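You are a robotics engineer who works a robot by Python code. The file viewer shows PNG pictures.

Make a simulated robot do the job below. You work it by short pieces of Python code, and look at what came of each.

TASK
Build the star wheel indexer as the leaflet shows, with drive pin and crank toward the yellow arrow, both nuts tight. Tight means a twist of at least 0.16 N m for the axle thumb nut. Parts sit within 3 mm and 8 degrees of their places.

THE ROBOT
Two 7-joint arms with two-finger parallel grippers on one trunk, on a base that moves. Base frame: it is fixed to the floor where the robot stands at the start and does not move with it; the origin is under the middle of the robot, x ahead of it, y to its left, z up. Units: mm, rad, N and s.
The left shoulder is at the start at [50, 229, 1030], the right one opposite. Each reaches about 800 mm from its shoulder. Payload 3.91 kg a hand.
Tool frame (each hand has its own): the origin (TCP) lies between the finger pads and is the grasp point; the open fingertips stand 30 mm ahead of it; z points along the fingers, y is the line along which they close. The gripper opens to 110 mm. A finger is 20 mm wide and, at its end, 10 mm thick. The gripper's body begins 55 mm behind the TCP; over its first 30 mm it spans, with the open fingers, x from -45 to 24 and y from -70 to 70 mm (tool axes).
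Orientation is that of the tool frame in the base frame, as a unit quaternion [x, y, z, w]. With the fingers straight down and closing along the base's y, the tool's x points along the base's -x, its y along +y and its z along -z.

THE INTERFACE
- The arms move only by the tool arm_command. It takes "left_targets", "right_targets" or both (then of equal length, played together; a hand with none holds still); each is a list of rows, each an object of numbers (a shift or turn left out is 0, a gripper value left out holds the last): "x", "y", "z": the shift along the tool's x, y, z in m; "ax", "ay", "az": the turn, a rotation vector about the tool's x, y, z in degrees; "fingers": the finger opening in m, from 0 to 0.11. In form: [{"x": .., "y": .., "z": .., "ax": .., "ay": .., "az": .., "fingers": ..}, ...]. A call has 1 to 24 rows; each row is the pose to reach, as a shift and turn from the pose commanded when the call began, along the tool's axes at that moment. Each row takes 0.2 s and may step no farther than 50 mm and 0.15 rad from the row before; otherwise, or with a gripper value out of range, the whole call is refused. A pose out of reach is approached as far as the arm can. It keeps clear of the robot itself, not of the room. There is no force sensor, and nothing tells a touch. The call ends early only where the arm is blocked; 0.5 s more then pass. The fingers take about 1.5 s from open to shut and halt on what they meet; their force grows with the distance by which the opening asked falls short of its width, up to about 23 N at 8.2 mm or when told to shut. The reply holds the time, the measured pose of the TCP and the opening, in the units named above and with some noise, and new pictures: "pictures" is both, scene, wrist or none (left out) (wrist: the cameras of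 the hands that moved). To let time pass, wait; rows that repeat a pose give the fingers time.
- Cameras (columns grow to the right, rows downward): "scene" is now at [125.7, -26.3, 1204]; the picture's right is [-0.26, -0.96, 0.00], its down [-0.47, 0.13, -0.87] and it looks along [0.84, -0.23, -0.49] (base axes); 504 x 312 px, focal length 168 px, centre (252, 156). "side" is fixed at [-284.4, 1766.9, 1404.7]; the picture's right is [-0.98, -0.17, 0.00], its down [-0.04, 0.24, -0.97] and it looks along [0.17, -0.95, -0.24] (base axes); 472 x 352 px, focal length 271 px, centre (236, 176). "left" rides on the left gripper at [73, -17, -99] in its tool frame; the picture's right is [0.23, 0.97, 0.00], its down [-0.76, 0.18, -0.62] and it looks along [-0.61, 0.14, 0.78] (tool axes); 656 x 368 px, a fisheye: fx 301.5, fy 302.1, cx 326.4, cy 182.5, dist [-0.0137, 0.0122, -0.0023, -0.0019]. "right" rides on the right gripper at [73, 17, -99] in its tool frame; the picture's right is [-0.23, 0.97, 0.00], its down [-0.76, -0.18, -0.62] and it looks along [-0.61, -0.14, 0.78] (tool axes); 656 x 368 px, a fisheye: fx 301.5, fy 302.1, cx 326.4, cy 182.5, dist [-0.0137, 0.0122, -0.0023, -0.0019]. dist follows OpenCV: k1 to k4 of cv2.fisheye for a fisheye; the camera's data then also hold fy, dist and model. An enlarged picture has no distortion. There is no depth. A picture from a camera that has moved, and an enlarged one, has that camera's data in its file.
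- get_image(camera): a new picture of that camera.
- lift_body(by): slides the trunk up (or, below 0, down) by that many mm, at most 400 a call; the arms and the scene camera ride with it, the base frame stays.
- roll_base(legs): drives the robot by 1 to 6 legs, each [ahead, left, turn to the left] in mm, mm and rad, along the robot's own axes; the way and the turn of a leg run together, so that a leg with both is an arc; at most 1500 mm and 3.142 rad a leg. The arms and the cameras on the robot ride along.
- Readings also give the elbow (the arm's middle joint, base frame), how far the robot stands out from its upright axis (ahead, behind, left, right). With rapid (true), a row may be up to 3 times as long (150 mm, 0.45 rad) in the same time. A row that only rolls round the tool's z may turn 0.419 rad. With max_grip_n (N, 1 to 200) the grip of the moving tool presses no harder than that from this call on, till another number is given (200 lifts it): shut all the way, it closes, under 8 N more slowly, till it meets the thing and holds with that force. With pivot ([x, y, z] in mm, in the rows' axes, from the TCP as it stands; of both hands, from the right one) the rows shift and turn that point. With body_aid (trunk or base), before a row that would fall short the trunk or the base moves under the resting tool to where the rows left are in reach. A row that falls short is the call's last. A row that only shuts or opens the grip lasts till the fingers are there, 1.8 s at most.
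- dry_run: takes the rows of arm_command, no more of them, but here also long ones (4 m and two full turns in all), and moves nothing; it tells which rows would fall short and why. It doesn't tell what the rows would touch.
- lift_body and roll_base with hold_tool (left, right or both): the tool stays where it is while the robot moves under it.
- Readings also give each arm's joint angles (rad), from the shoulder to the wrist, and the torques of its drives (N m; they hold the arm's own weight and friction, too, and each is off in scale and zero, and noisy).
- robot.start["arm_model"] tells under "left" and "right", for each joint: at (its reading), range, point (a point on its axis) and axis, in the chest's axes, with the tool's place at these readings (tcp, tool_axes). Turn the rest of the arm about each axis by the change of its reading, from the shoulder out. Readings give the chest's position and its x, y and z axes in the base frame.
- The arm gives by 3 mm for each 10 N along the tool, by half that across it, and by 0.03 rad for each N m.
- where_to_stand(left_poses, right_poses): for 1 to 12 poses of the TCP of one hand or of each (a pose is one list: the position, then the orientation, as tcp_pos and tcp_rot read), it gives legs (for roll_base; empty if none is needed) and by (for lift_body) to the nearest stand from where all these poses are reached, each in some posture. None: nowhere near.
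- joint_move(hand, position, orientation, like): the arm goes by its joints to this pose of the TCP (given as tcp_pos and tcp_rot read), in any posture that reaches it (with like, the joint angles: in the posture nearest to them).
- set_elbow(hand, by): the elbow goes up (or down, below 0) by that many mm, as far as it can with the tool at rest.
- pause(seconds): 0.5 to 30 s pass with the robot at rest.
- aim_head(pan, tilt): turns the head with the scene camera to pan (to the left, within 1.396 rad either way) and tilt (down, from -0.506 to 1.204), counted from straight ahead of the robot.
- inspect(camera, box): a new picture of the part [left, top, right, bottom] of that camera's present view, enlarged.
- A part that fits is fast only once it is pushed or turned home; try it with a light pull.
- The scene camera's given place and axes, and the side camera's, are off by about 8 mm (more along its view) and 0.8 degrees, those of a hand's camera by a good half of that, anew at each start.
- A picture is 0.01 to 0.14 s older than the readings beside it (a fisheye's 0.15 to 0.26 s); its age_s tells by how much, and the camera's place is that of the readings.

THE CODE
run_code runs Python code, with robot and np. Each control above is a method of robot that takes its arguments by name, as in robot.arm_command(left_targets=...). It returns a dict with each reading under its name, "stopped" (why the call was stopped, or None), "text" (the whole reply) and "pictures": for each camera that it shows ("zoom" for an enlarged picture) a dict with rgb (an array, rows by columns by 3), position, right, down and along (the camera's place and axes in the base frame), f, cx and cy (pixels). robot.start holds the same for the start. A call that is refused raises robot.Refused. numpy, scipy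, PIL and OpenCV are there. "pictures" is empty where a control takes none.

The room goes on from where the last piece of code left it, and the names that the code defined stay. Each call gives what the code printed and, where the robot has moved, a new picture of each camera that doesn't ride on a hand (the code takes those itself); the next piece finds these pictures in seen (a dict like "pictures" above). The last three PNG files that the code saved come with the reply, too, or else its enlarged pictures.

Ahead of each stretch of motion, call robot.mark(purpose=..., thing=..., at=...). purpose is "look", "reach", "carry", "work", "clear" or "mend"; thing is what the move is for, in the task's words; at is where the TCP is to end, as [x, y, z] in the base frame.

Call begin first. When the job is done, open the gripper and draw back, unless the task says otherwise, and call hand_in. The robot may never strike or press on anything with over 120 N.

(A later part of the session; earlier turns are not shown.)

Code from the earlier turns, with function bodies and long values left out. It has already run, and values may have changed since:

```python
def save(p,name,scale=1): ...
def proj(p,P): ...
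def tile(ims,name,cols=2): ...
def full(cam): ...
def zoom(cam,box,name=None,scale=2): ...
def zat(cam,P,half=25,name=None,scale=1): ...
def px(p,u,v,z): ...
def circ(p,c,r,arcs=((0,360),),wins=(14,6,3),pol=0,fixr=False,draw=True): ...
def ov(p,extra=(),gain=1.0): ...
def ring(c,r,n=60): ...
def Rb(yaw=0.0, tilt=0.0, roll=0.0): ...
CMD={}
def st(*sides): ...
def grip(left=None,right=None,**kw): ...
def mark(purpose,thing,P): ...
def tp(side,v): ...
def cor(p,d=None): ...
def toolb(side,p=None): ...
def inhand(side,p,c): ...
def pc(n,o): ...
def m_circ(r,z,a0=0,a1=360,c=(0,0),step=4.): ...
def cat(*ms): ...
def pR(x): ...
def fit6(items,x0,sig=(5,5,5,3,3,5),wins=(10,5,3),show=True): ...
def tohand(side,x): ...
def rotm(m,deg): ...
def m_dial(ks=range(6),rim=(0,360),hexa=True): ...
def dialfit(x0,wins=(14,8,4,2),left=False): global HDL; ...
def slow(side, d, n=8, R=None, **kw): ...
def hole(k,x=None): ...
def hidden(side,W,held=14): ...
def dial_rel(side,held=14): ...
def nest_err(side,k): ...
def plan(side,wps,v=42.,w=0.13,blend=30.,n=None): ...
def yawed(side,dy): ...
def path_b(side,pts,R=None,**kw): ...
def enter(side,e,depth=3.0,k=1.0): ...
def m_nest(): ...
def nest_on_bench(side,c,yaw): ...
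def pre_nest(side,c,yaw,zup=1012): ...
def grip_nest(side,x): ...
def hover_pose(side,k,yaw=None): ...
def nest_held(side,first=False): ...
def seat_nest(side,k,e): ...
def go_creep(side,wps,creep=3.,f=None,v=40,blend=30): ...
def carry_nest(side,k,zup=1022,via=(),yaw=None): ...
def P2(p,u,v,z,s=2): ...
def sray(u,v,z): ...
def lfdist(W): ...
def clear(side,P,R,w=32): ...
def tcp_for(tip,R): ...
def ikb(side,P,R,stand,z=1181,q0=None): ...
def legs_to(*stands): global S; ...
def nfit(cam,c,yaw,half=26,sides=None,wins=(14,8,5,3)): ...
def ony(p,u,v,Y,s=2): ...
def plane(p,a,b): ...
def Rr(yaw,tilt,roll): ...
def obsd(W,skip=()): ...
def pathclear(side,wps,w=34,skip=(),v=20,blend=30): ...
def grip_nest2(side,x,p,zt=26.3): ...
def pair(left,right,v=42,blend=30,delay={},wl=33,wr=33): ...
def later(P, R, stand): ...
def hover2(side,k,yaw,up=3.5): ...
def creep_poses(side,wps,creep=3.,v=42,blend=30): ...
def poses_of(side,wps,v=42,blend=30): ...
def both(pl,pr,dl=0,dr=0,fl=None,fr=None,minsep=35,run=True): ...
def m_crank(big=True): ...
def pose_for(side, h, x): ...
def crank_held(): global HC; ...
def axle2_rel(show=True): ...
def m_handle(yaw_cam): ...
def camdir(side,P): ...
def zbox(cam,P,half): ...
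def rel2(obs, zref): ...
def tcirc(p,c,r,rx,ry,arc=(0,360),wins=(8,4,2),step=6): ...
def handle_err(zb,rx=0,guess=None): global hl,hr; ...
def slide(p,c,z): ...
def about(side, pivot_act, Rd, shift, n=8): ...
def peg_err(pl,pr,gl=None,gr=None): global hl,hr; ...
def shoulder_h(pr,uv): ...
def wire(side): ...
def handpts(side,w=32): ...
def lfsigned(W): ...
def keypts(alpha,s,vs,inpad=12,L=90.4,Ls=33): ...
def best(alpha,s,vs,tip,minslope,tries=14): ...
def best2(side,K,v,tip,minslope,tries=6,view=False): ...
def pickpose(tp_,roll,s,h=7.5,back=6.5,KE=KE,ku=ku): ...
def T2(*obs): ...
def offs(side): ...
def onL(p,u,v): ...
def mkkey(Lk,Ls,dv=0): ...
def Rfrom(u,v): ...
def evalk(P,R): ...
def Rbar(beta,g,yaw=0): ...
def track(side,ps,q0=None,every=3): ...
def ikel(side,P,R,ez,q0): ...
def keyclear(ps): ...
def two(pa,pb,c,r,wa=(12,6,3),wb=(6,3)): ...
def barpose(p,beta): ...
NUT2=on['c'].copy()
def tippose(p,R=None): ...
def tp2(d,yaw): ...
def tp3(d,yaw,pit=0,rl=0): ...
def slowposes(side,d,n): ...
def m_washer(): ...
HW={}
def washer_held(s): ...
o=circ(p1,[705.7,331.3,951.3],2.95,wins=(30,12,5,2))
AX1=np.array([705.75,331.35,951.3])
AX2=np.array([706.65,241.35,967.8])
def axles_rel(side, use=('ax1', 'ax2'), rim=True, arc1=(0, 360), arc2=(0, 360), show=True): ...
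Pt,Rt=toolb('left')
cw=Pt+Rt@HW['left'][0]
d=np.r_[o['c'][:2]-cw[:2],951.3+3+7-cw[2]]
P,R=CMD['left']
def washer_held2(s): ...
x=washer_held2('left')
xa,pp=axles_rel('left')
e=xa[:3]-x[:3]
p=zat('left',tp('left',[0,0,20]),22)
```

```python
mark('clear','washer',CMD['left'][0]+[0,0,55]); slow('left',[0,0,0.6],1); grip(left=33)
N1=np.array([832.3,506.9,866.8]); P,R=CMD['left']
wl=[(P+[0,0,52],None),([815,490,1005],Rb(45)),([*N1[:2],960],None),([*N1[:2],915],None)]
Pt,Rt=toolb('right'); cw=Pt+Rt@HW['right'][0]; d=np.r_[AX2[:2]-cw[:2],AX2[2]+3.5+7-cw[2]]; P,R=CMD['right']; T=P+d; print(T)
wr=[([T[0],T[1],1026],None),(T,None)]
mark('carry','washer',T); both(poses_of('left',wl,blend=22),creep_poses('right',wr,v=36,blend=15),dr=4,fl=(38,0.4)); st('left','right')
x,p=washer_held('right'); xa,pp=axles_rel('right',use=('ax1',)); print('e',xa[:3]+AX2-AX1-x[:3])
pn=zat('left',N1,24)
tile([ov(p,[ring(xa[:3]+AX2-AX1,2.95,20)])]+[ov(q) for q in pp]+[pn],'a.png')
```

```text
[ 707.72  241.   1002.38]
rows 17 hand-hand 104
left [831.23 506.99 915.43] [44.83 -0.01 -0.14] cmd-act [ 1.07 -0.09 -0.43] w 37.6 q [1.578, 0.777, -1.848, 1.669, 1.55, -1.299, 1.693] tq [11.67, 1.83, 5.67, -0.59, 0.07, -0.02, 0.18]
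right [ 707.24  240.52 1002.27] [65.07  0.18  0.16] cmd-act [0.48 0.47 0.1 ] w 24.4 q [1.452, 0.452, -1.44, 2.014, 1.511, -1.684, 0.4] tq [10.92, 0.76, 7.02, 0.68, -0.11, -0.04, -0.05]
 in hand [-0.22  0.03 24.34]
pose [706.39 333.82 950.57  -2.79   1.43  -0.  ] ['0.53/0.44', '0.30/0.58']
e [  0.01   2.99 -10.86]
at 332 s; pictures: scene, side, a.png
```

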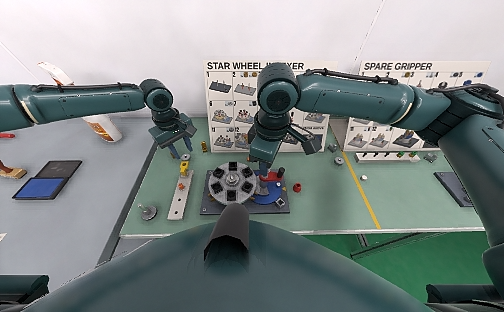

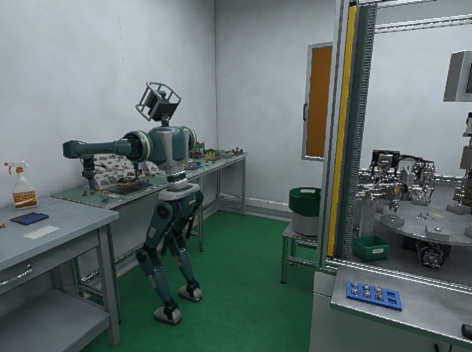

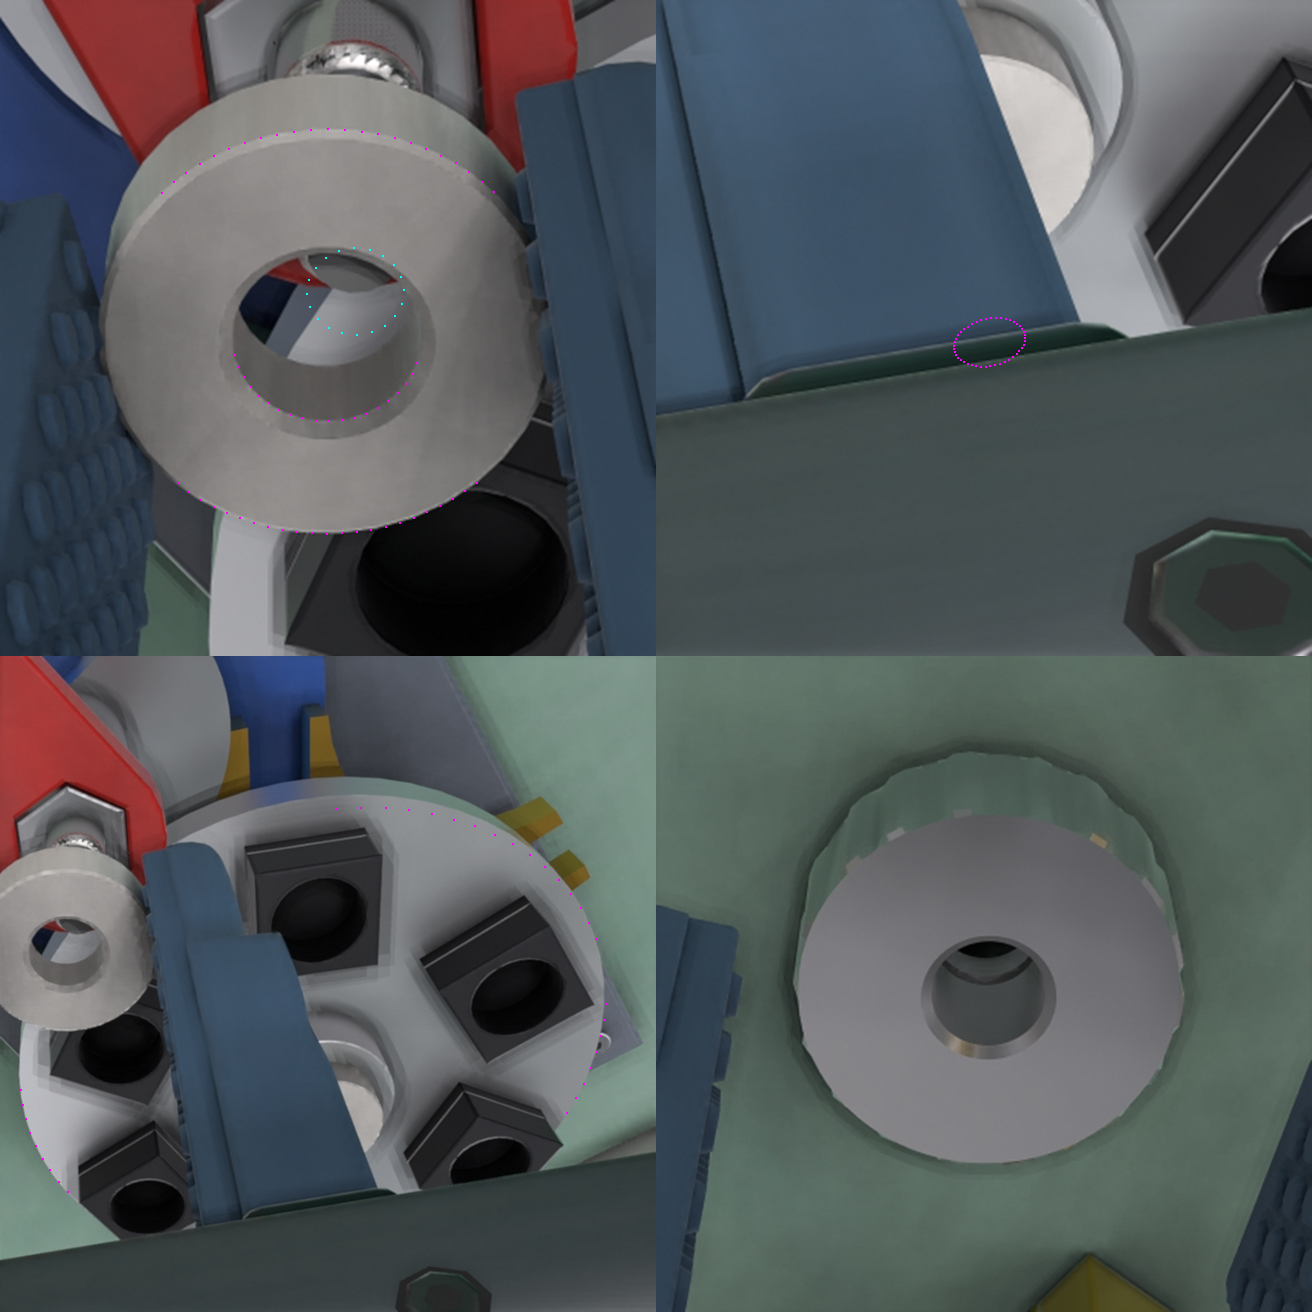

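```python
a=camdir('right',AX2); p['ov']=[]
ot=circ(p,px(p,352,248,AX2[2]),2.95,arcs=((a+130,a+230),),wins=(8,4,2),fixr=True); pc('tip',ot)
pp[1]['ov']=[]; m=m_circ(68,912.5-AX1[2],0,360,step=4); W=m[0]+AX1; ok=~hidden('right',W,16)&(np.linalg.norm(W[:,:2]-AX2[:2],axis=1)>50)
xa=fit6([(p,m_circ(2.95,AX2[2]-AX1[2],a+130,a+230,c=(AX2-AX1)[:2],step=6)),(pp[1],(m[0][ok],m[1][ok]))],[*(ot['c']-AX2+AX1),0,0,0],sig=(3,3,3,.2,.2,.3),wins=(8,4,2))
e=xa[:3]+pR(xa)@(AX2-AX1)-x[:3]; print('e',e)
tile([ov(p),ov(pp[1])],'a.png')
```

```text
tip [705.29 241.25 967.8 ] d=5.90  mad=0.02 inl=0.94
pose [704.72 331.43 950.38  -0.21  -0.3   -0.03] ['0.25/0.94', '0.11/1.00']
e [ -1.8    0.66 -10.73]
at 332 s; pictures: a.png
```

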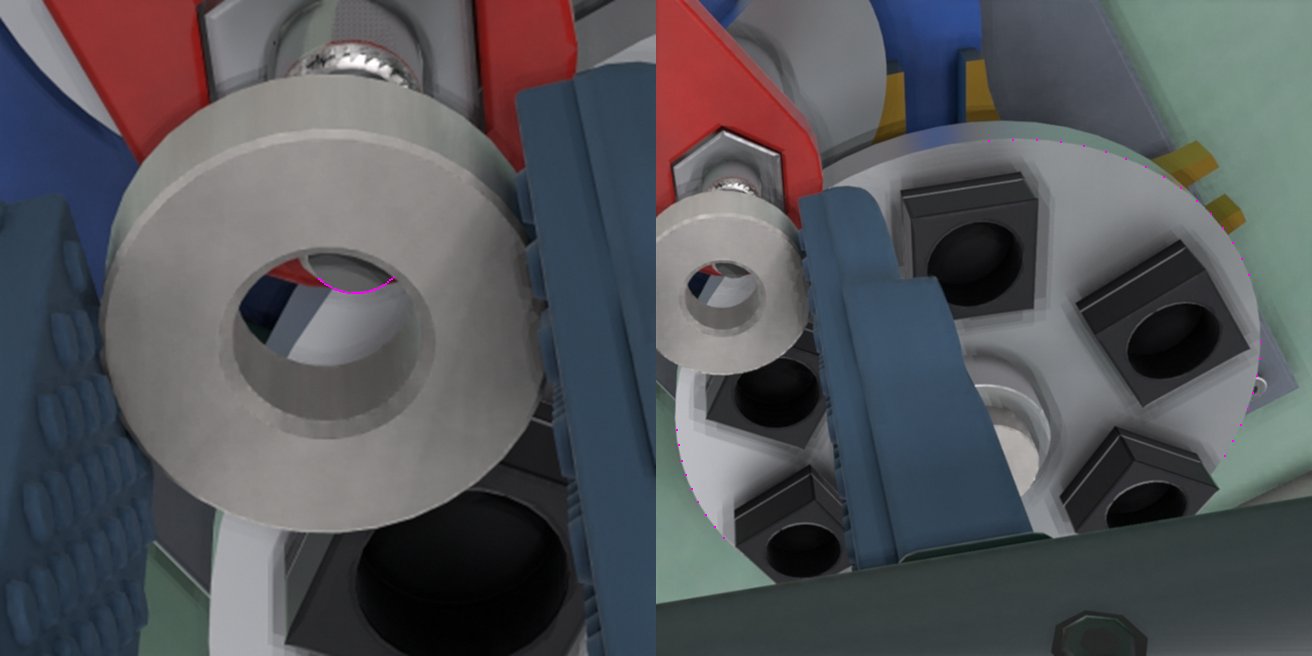

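```python
ex,ey=e[:2]
path_b('right',[(ex*.35,ey*.35,-.3),(ex*.8,ey*.8,-1.2),(ex,ey,-3),(ex,ey,-7),(ex,ey,-12),(ex,ey,-16.5),(ex,ey,-19.3),(ex,ey,-20.4),(ex,ey,-20.6)]); st('right')
def ax2_rel(side):
    pt=zat(side,AX2,9); ot=circ(pt,AX2,2.95,wins=(35,15,6,3),draw=False)
    m=m_circ(68,912.5-AX1[2],0,360,step=4); W=m[0]+AX1; ok=~hidden(side,W,16)&(np.linalg.norm(W[:,:2]-AX2[:2],axis=1)>50); f=full(side); uv=proj(cor(f),W); ok&=(uv[:,1]>2)
    uv=uv[ok]; c=(uv.min(0)+uv.max(0))/2; h=(uv.max(0)-uv.min(0)).max()/2+4; pw=zoom(side,[max(0,round(c[0]-h)),max(0,round(c[1]-h)),min(656,round(c[0]+h)),min(368,round(c[1]+h))])
    xa=fit6([(pt,m_circ(2.95,AX2[2]-AX1[2],c=(AX2-AX1)[:2],step=8)),(pw,(m[0][ok],m[1][ok]))],[*(ot['c']-AX2+AX1),0,0,0],sig=(3,3,3,.2,.2,.3),wins=(8,4,2))
    return xa[:3]+pR(xa)@(AX2-AX1),pt,pw
x=washer_held2('right'); t2,pt,pw=ax2_rel('right'); e=t2-x[:3]; print('e',e)
p=zat('right',tp('right',[0,0,20]),20); tile([ov(p,[ring(t2,2.95,20),ring(x[:3],12.8,40)]),ov(pw)],'a.png')
```

```text
right [706.2  241.87 981.76] [65.08  0.09  0.26] cmd-act [-0.28 -0.22  0.02] w 24.4 q [1.415, 0.452, -1.47, 2.016, 1.463, -1.656, 0.4] tq [10.94, 0.63, 7.02, 0.85, -0.1, -0.1, -0.11]
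pose [706.02 331.26 950.36  -0.33  -0.03  -0.2 ] ['0.22/0.98', '0.17/1.00']
e [ 0.41 -0.81  9.96]
at 335 s; pictures: scene, side, a.png
```

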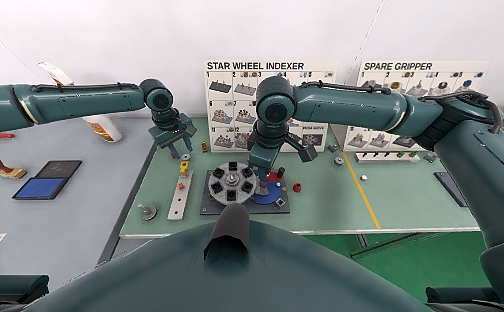

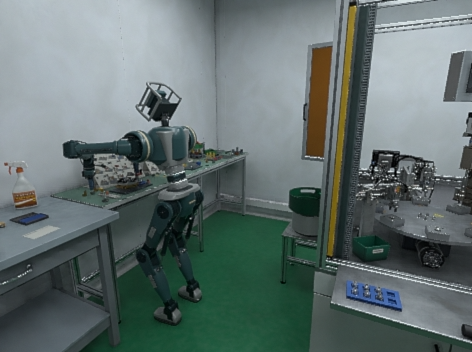

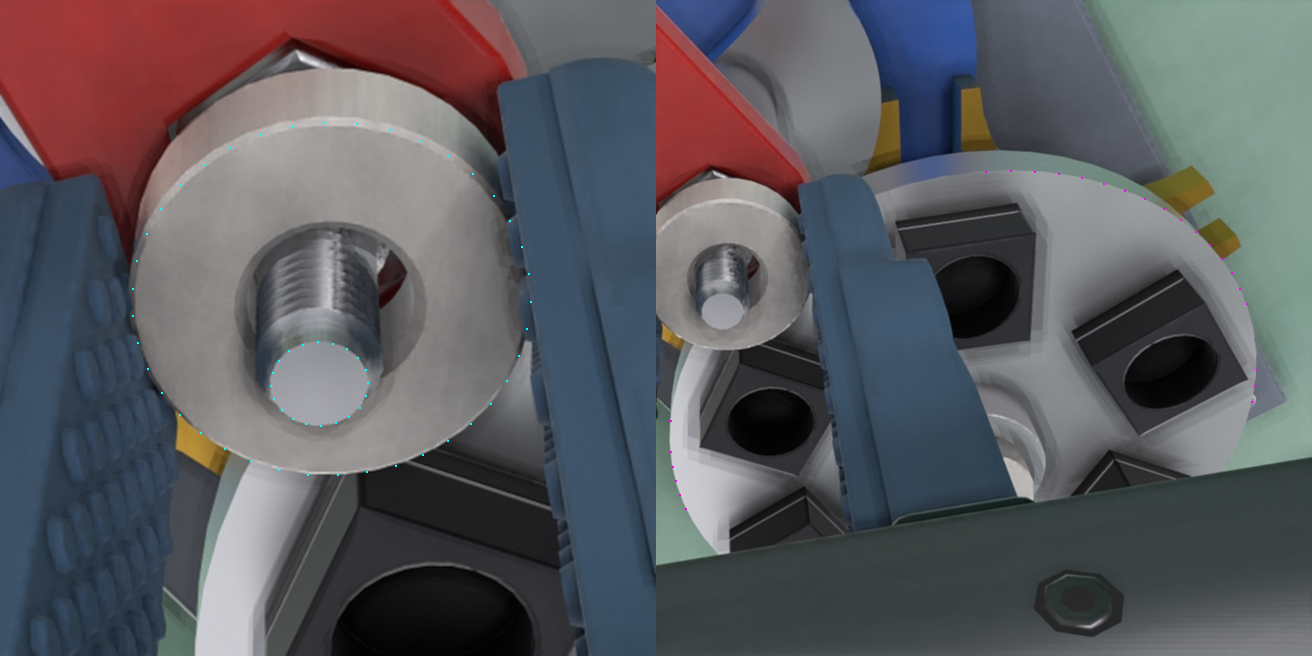

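```python
ex,ey=e[:2]*0.9
path_b('right',[(ex*.45,ey*.45,-.2),(ex*.9,ey*.9,-.7),(ex,ey,-2),(ex,ey,-4.3),(ex,ey,-6.8),(ex,ey,-8.4),(ex,ey,-9.0)]); st('right')
x=washer_held2('right'); t2,pt,pw=ax2_rel('right'); e=t2-x[:3]; print('e',e)
p=zat('right',tp('right',[0,0,20]),26); ps=zat('scene',[706.6,225,948],35); tile([ov(p,[ring(t2,2.95,20),ring(x[:3],12.8,40)]),ps],'a.png')
```

```text
right [707.25 241.85 973.44] [65.05  0.09  0.19] cmd-act [-0.96 -0.92 -0.67] w 24.4 q [1.4, 0.456, -1.482, 2.014, 1.442, -1.644, 0.396] tq [10.19, 0.86, 6.26, 0.95, -0.07, -0.06, -0.08]
pose [706.99 331.88 950.73  -0.31  -0.05  -0.29] ['0.25/0.98', '0.28/1.00']
e [ 0.16 -0.17 18.61]
at 336 s; pictures: scene, side, a.png
```

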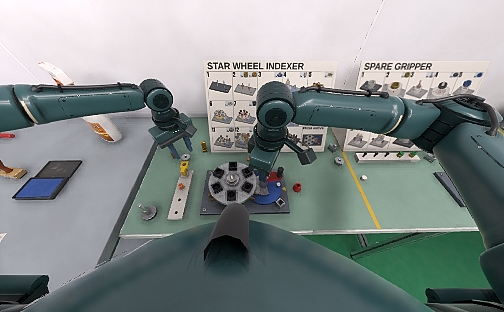

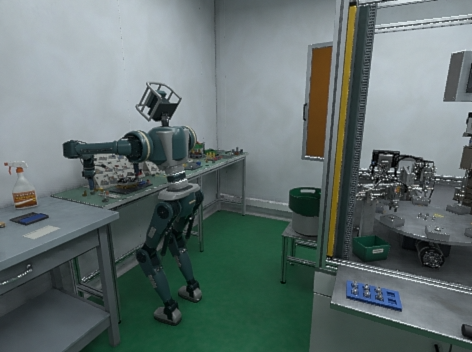

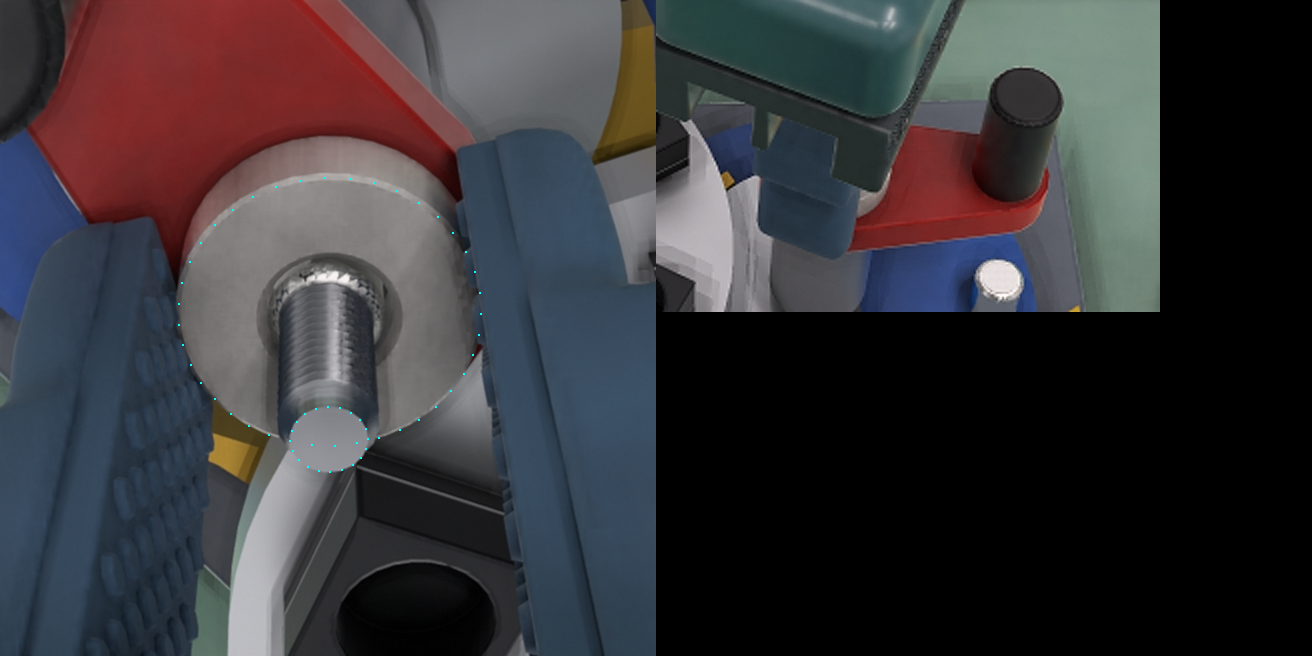

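```python
pn['ov']=[]; on=circ(pn,N1,14.6,wins=(20,8,3)); pc('nut1',on); oc=circ(pn,on['c'],5.15,wins=(6,3)); pc('chamfer',oc)
a=camdir('left',N1); ob_=circ(pn,[*on['c'][:2],851],15,arcs=((a-60,a+60),),wins=(25,10,4),fixr=True); pc('bottom',ob_)
o_=cor(pn)['position']; k=(ob_['c']-o_)[:2]/(ob_['c']-o_)[2]; dz=((on['c']-ob_['c'])[:2]@k)/(k@k); print('bottom z',851+dz,'height',on['c'][2]-851-dz)
tile([ov(pn)],'a.png',1)
mark('clear','washer',CMD['right'][0]+[0,0,50]); grip(right=33)
Pt,Rt=toolb('left',pn); d=np.r_[oc['c'][:2]-Pt[:2],866.5-11.5+30-Pt[2]]; P,R=CMD['left']; print(d)
pl_=creep_poses('left',[(P+[d[0],d[1],-10],None),(P+d,None)],v=10,blend=3,creep=2)
P,R=CMD['right']; wr=[(P+[0,0,52],None),([790,0,1012],Rb(-45)),([*NUT2[:2],960],None),([*NUT2[:2],915],None)]
pathclear('right',wr[:1]+wr[1:],38,skip=('ax2','disc','nut2'))
mark('reach','thumb nut',CMD['left'][0]+d); both(pl_,plan('right',wr,42,.146,22,plan('right',wr,42,.146,22)),fr=(38,0.4)); st('left','right')
pn2=zat('left',tp('left',[0,0,20]),22); on=circ(pn2,tp('left',[0,0,18.5]),5.15,wins=(20,8,3)); print(inhand('left',pn2,on['c']),2*on['r'])
pn3=zat('right',NUT2,24); ps=zat('scene',[706.6,270,945],70)
tile([ov(pn),ov(pn2),pn3,ps],'a.png')
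```

```text
nut1 [831.77 507.14 866.8 ] d=29.18  mad=0.01 inl=0.92
chamfer [831.77 507.14 866.8 ] d=10.37  mad=0.00 inl=1.00
bottom [832.57 508.67 851.  ] d=30.00  mad=0.11 inl=0.80
bottom z 854.7185126755949 height 12.081487324405122
[  0.54   0.15 -30.43]
leaflet 46.8 wall 203.4 obst (16.8, 'handle') lowest 885.0
rows 21 hand-hand 146
left [832.94 507.44 886.08] [44.89 -0.06 -0.09] cmd-act [-0.1  -0.39 -1.51] w 37.6 q [1.518, 0.759, -1.859, 1.634, 1.51, -1.248, 1.688] tq [11.84, 1.38, 5.77, -0.34, 0.06, 0.02, 0.15]
right [812.5  -33.15 915.35] [-45.21  -0.15  -0.11] cmd-act [ 0.12 -0.62 -0.35] w 37.5 q [1.253, 1.025, -1.41, 1.672, 1.4, -1.477, 1.414] tq [11.15, 2.1, 7.6, 0.66, -0.07, -0.13, -0.13]
[ 0.34  0.31 18.5 ] 10.320355598995489
at 341 s; pictures: scene, side, a.png
```

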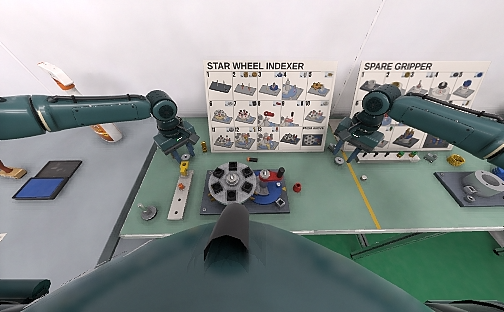

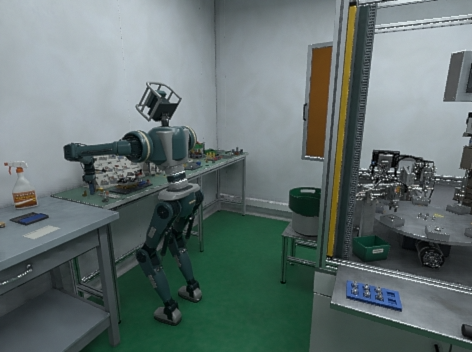

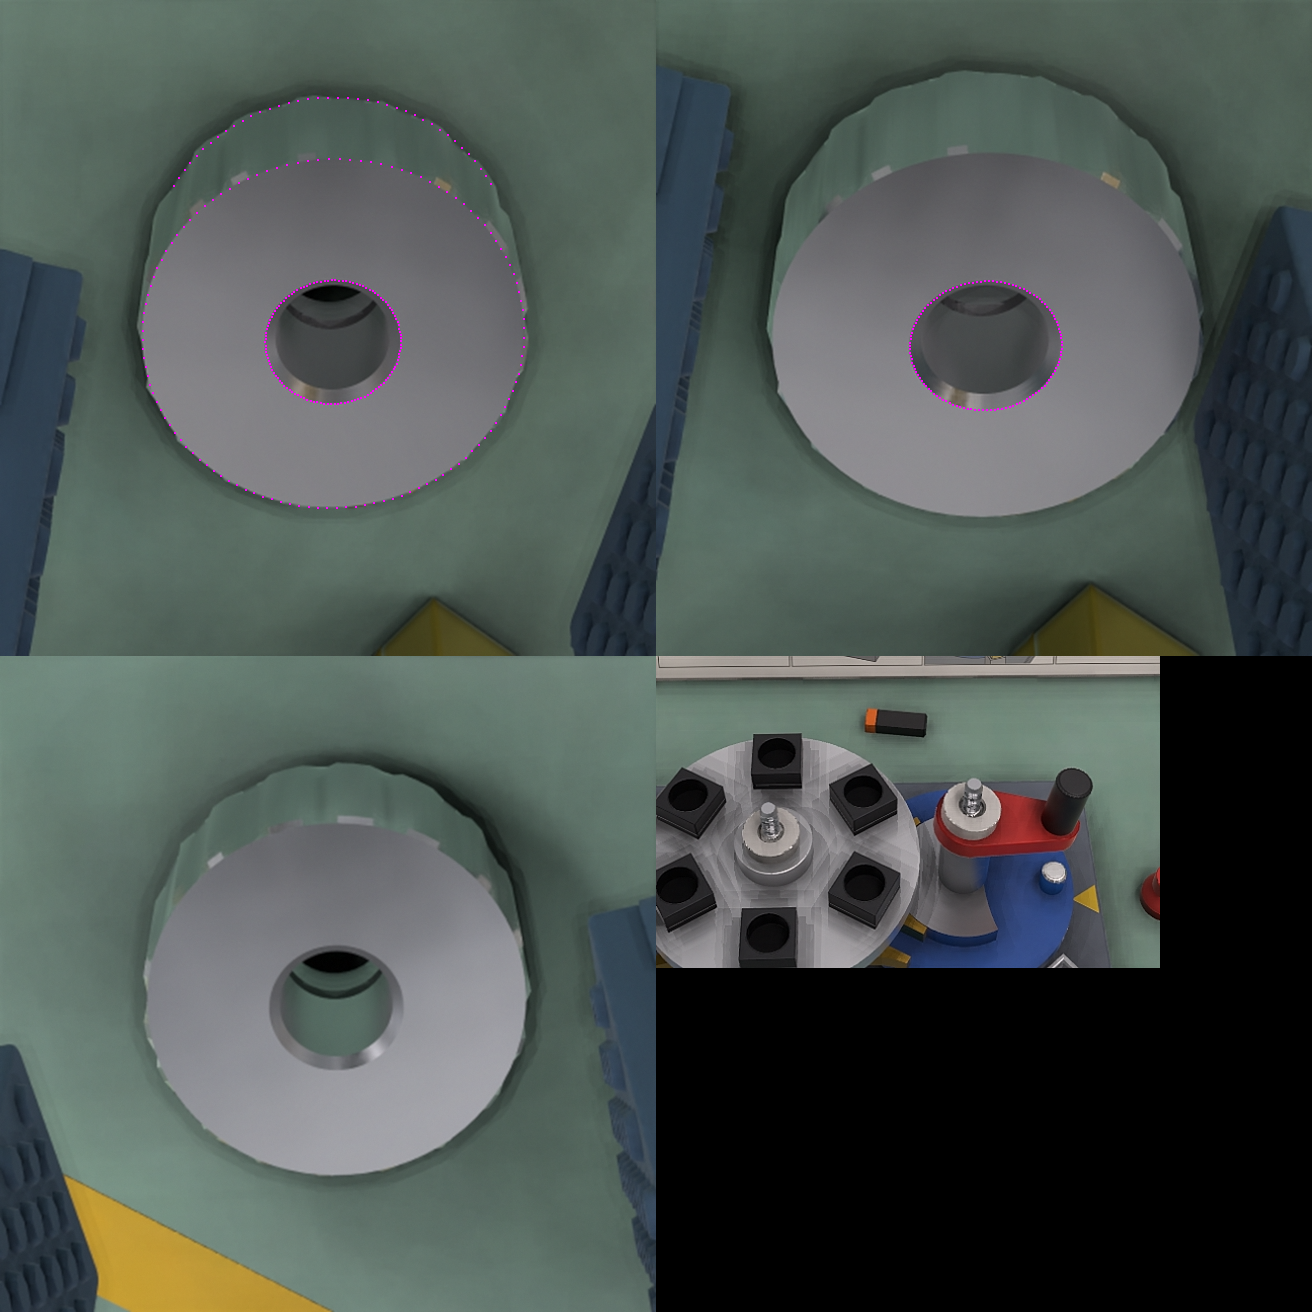

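```python
grip(left=0); st('left')
HT={}
def nut_held(s,c0=None,z0=None,show=True):
    p=zat(s,tp(s,[0,0,19]),19); x0=np.r_[c0,0,0,0] if c0 is not None else np.r_[tp(s,HT[s]),0,0,0]; a=camdir(s,x0)
    x=fit6([(p,cat(m_circ(5.185,0,step=6),m_circ(14.6,0,a-40,a+40,step=4),m_circ(14.6,0,a+140,a+220,step=4)))],x0,sig=(3,3,3,.01,.01,.01),wins=(16,8,4,2),show=show); HT[s]=inhand(s,p,x[:3]); print(' nut in hand',HT[s]); return x,p
x,p=nut_held('left',tp('left',[0,0,19]))
P,R=CMD['left']; Rn1=Rb(70); Tn=AX1+[0,0,16+6]-Rn1@HT['left']; print(Tn)
wl=[(P+[0,0,50],None),([790,460,1015],None),([Tn[0],Tn[1]+8,1018],Rn1),(Tn+[0,0,15],None),(Tn,None)]
mark('carry','thumb nut',Tn); both(creep_poses('left',wl,v=40,blend=18),[CMD['right']]); st('left')
x,p=nut_held('left'); pw=zat('left',AX1-[0,0,15],40); xa,pp=axles_rel('left',use=()); print('e',xa[:3]-x[:3])
tile([ov(p),ov(pw,[ring(xa[:3]-[0,0,19.1],12.8,40)]),ov(pp[0]),zat('scene',AX1,30)],'a.png')
```

```text
left [832.92 507.49 886.18] [44.89 -0.06 -0.08] cmd-act [-0.08 -0.44 -1.61] w 28.4 q [1.518, 0.759, -1.859, 1.634, 1.511, -1.248, 1.688] tq [12.06, 1.82, 5.81, -0.25, 0.04, 0.04, 0.13]
pose [832.98 507.37 867.02  -0.     0.     0.  ] ['0.10/0.99']
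 nut in hand [ 0.02 -0.09 19.16]
[705.67 331.41 992.46]
rows 17 hand-hand 190
left [706.37 331.6  993.54] [69.76  0.12 -0.15] cmd-act [-0.7  -0.19 -1.08] w 28.5 q [1.726, 0.422, -1.761, 2.016, 1.642, -1.398, 2.808] tq [10.64, 1.13, 5.7, -1.55, 0.02, -0.02, 0.19]
pose [706.56 331.86 972.88  -0.    -0.     0.  ] ['0.22/0.79']
 nut in hand [-0.27 -0.04 20.65]
pose [706.74 330.85 951.38   0.     0.01   0.  ] ['0.07/0.97']
e [  0.17  -1.01 -21.5 ]
at 345 s; pictures: scene, side, a.png
```

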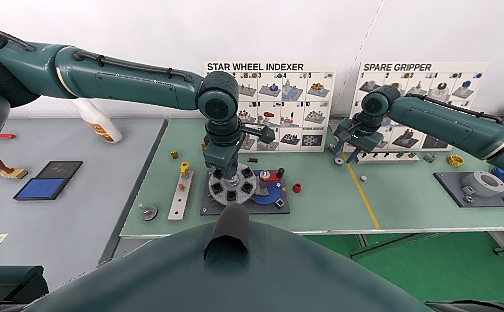

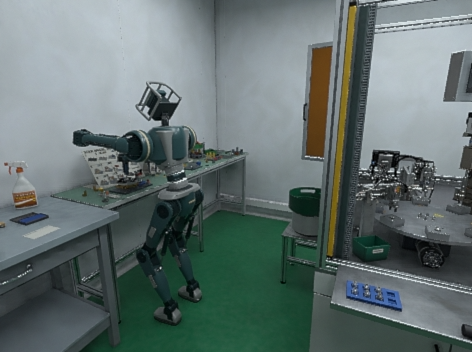

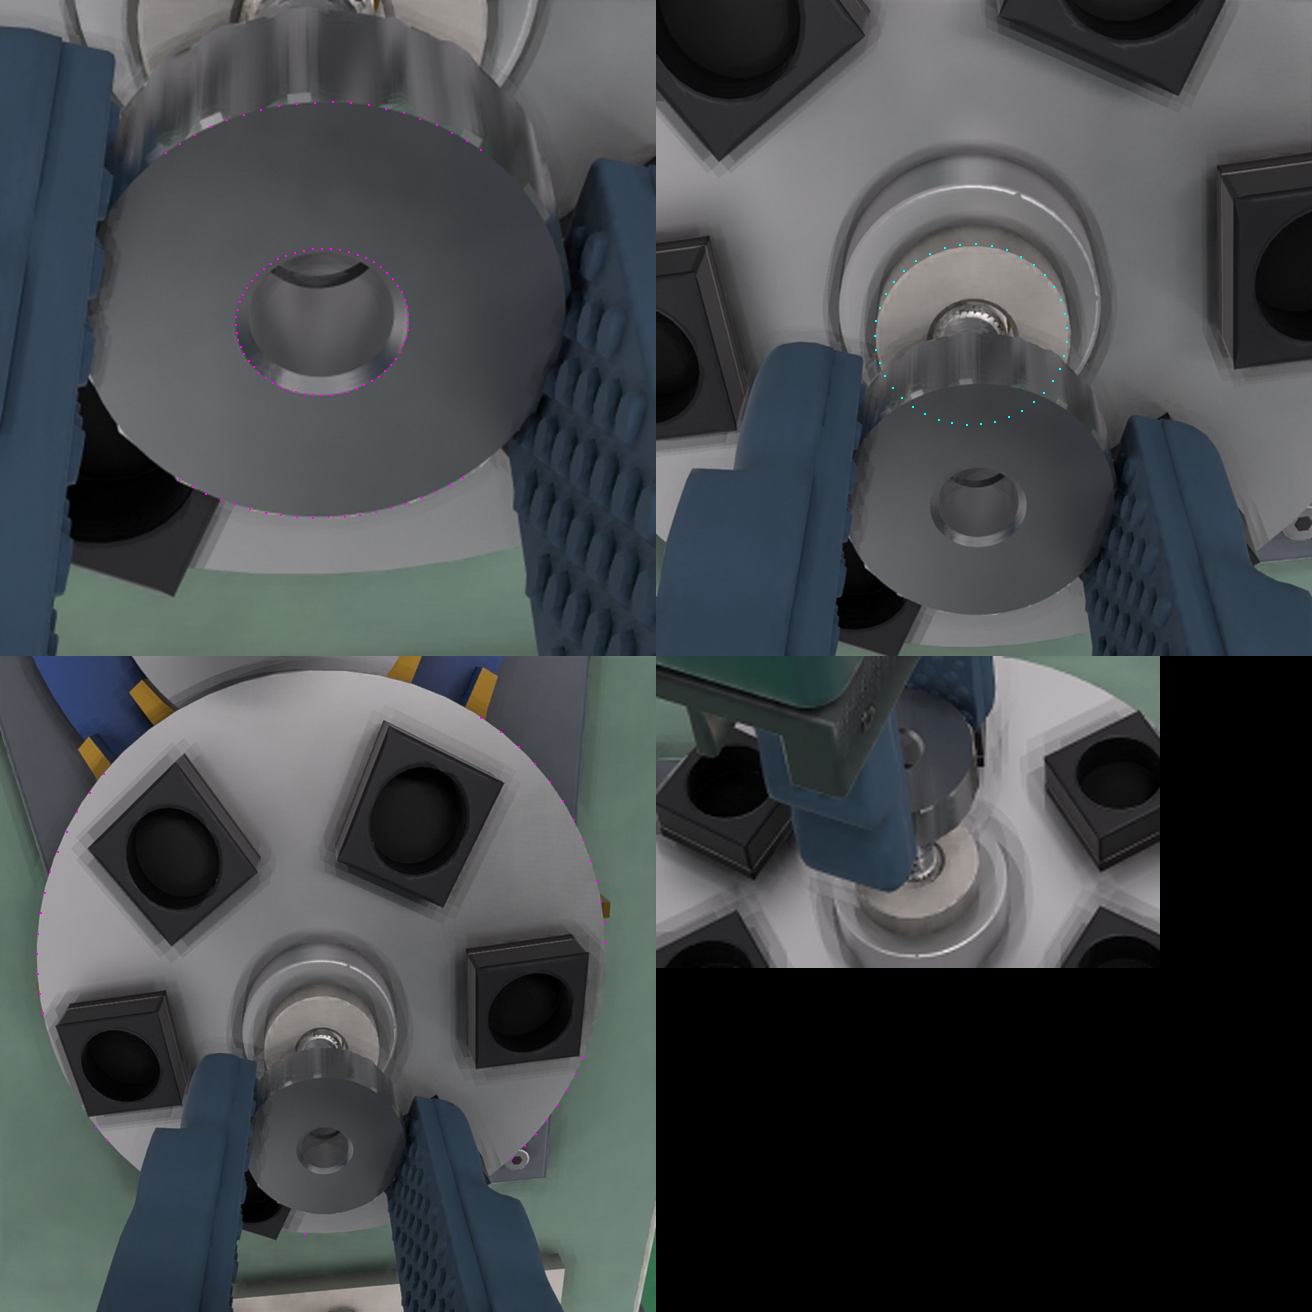

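```python
a=camdir('left',x); p['ov']=[]
mN=cat(m_circ(5.185,0,step=4),m_circ(14.6,0,a-50,a+50,step=3),m_circ(14.6,0,a+135,a+225,step=3))
x6_=fit6([(p,mN)],x,sig=(3,3,3,8,8,.01),wins=(8,4,2,2)); h=tohand('left',x6_); print(h[0],'axis in tool',np.round(np.degrees(h[1][:2,2]),1))
tile([ov(p,[],1.4),ov(pn2,[],1.2)],'a.png')
```

```text
pose [706.53 331.47 973.53  -0.74  -0.09   0.  ] ['0.12/0.79']
[ 0.1  -0.14 20.01] axis in tool [-0.8  0.2]
at 345 s; pictures: a.png
```

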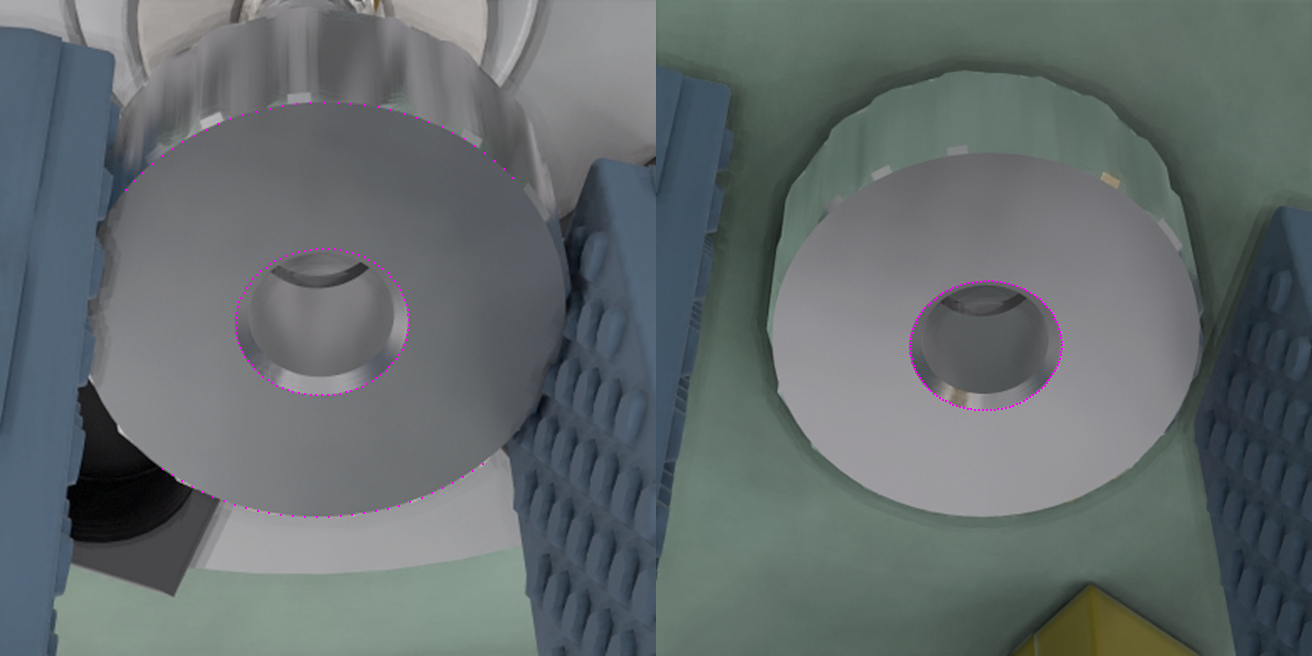

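```python
HT['left']=h[0].copy(); ex,ey=0.15,-0.6
path_b('left',[(ex*.4,ey*.4,-.8),(ex*.9,ey*.9,-2.6),(ex,ey,-5),(ex,ey,-7),(ex,ey,-8.6),(ex,ey,-9.3),(ex,ey,-9.5)]); st('left')
def nut_state(s,ax):
    p=zat(s,tp(s,[0,0,19]),19); x0=np.r_[tp(s,HT[s]),0,0,0]; a=camdir(s,x0)
    mN=cat(m_circ(5.185,0,step=4),m_circ(14.6,0,a-50,a+50,step=3),m_circ(14.6,0,a+135,a+225,step=3))
    x=fit6([(p,mN)],x0,sig=(3,3,3,4,4,.01),wins=(16,8,4,2),show=False); HT[s]=inhand(s,p,x[:3]); xa,pp=axles_rel(s,use=(),show=False); tip=xa[:3]+ax-AX1
    print(' nut in hand',HT[s],'tilt',x[3:5],'| top - tip',x[:3]-tip); return x,tip,p
x,tip,p=nut_state('left',AX1); tile([ov(p,[],1.3),zat('scene',AX1,30)],'a.png')
```

```text
left [705.47 331.29 984.17] [69.68  0.3  -0.17] cmd-act [ 0.35 -0.49 -1.21] w 28.5 q [1.707, 0.414, -1.775, 2.011, 1.618, -1.388, 2.815] tq [10.97, 0.26, 6.08, -1.13, 0.06, 0.57, 0.22]
 nut in hand [ 0.12 -0.15 19.97] tilt [-0.6  -0.14] | top - tip [-0.24 -0.51 12.05]
at 347 s; pictures: scene, side, a.png
```

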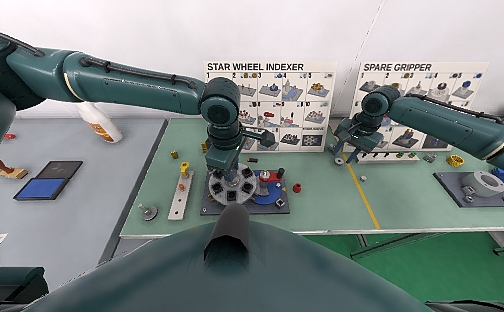

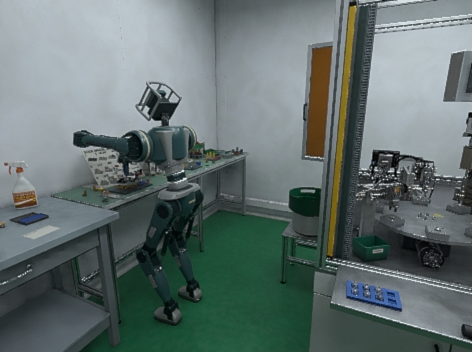

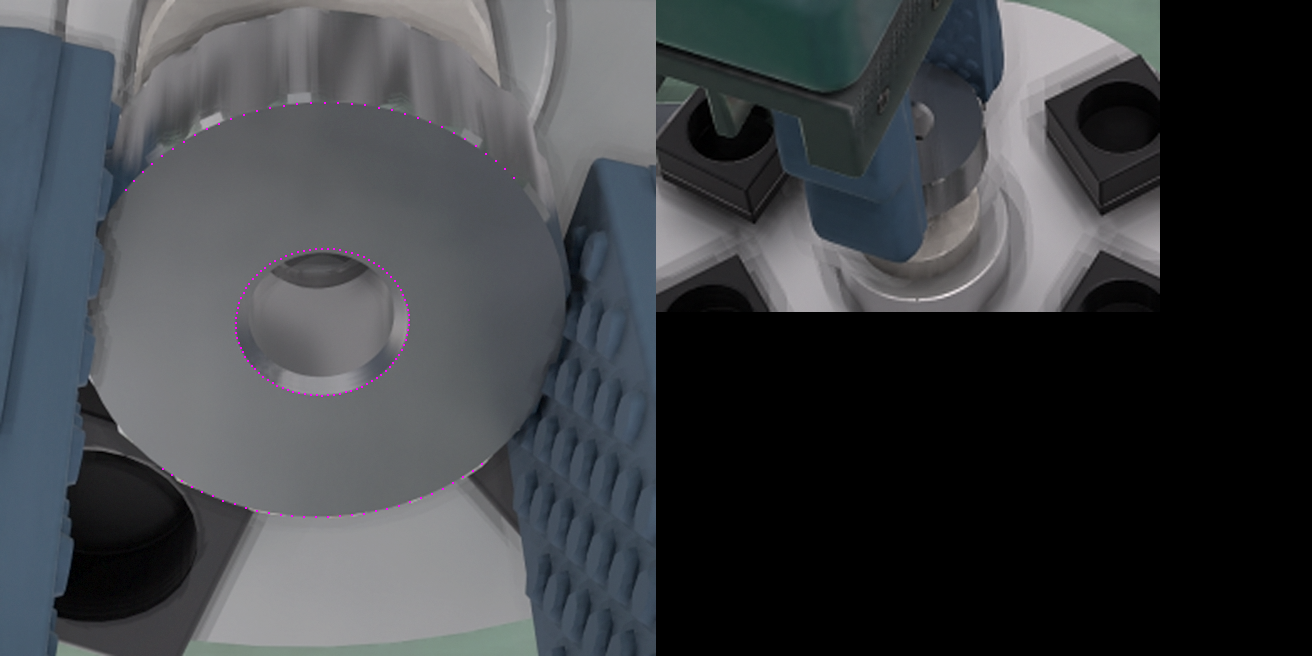

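```python
import inspect as _i
st('left','right')
```

```text
left [705.47 331.29 984.17] [69.68  0.3  -0.17] cmd-act [ 0.35 -0.49 -1.21] w 28.5 q [1.707, 0.414, -1.775, 2.011, 1.618, -1.388, 2.815] tq [10.97, 0.26, 6.08, -1.13, 0.06, 0.57, 0.22]
right [812.68 -33.   915.67] [-45.1   -0.04  -0.1 ] cmd-act [-0.06 -0.77 -0.67] w 37.5 q [1.248, 1.025, -1.412, 1.67, 1.396, -1.471, 1.412] tq [10.78, 2.67, 7.29, 0.93, -0.04, -0.11, -0.13]
at 347 s; pictures: none, as the robot has not moved
```

```python
x,tip,p=nut_state('left',AX1)
save(p,'a.png',1)
save(full('left'),'b.png',2)
zat('scene',AX1+[0,0,0],35,'c.png',2)
```

```text
nut in hand [ 0.12 -0.15 19.97] tilt [-0.58 -0.15] | top - tip [-0.24 -0.51 12.05]
at 347 s; pictures: a.png, b.png, c.png
```

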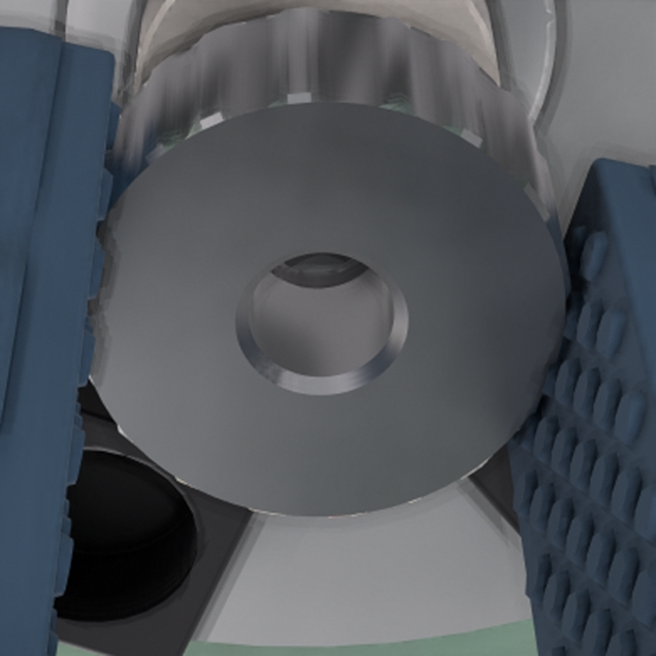

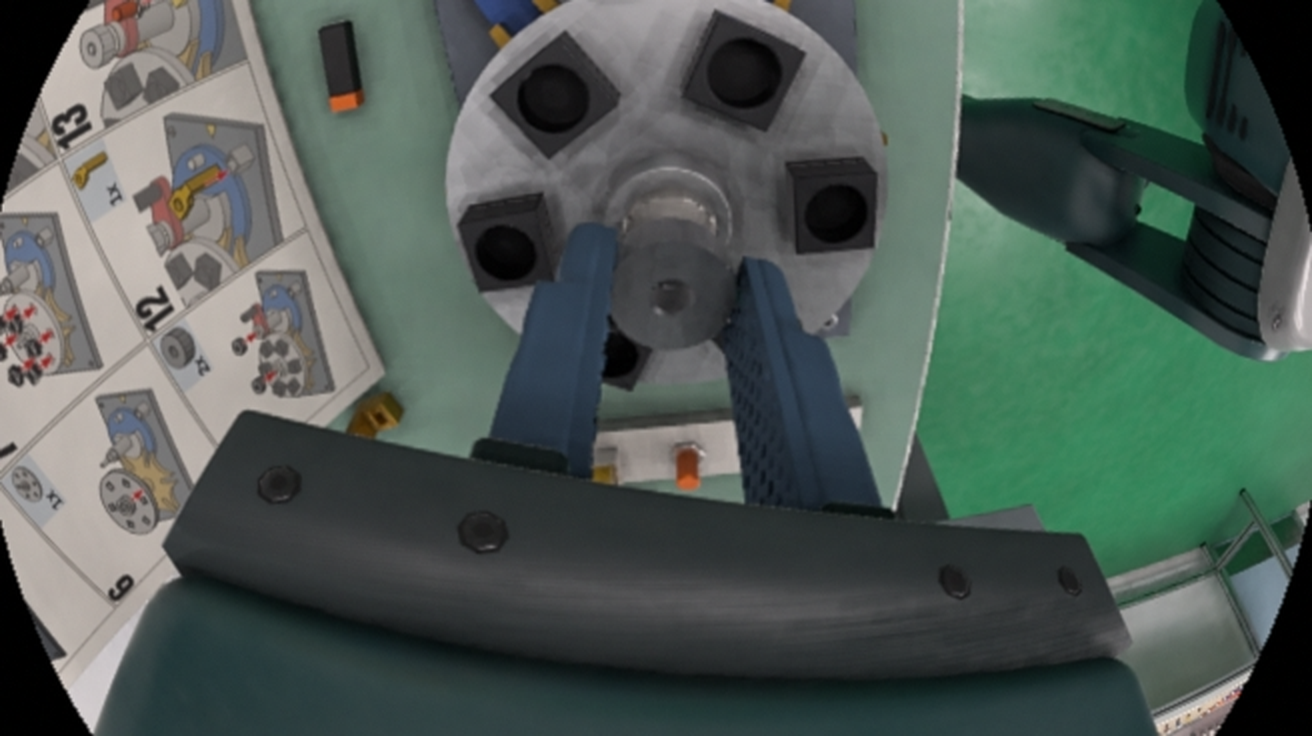

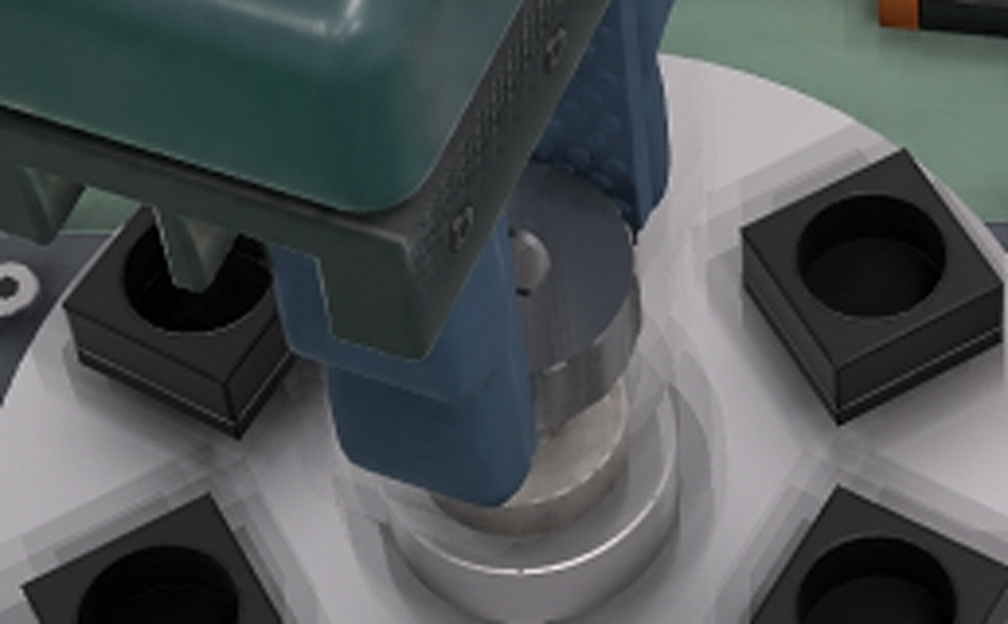

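```python
mark('work','thumb nut on the dial axle',CMD['left'][0]+[0.1,0.7,-3])
slow('left',[0.1,0.7,-3],6); st('left'); x,tip,p=nut_state('left',AX1); save(p,'a.png',1)
```

```text
left [705.64 330.78 980.5 ] [69.81  0.1  -0.2 ] cmd-act [ 0.28  0.73 -0.54] w 28.5 q [1.702, 0.415, -1.778, 2.011, 1.611, -1.381, 2.813] tq [10.81, 1.84, 5.83, -0.64, -0.02, 0.07, 0.18]
 nut in hand [ 0.14 -0.15 19.96] tilt [-0.78 -0.1 ] | top - tip [-0.08 -0.4   9.49]
at 349 s; pictures: scene, side, a.png
```

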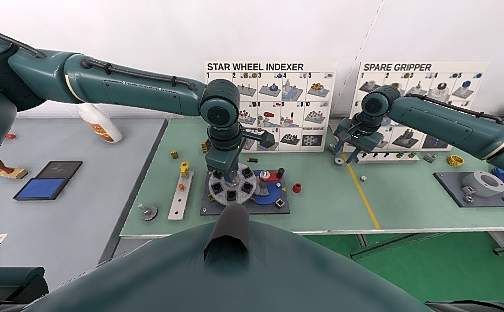

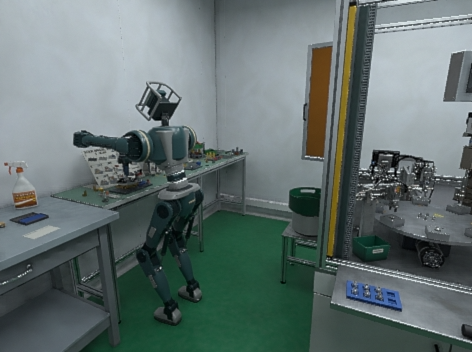

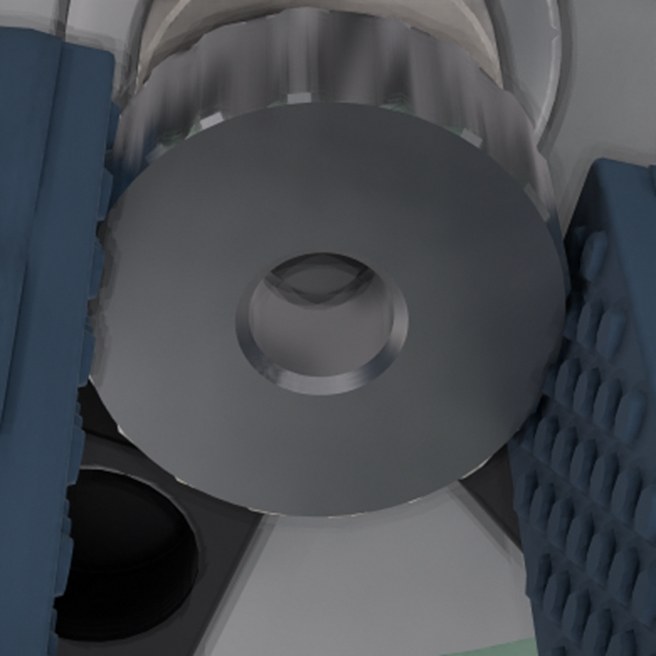

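```python
slow('left',[0.,0.1,-2.5],5); st('left'); x,tip,p=nut_state('left',AX1); save(p,'a.png',1)
```

```text
left [706.29 330.73 978.82] [69.83  0.16 -0.21] cmd-act [-0.37  0.88 -1.36] w 28.5 q [1.696, 0.415, -1.782, 2.011, 1.606, -1.379, 2.813] tq [11.23, 1.13, 5.62, -0.63, 0.04, 0.0, 0.15]
 nut in hand [ 0.09 -0.14 20.03] tilt [-0.64 -0.15] | top - tip [ 0.02 -0.33  6.7 ]
at 350 s; pictures: scene, side, a.png
```

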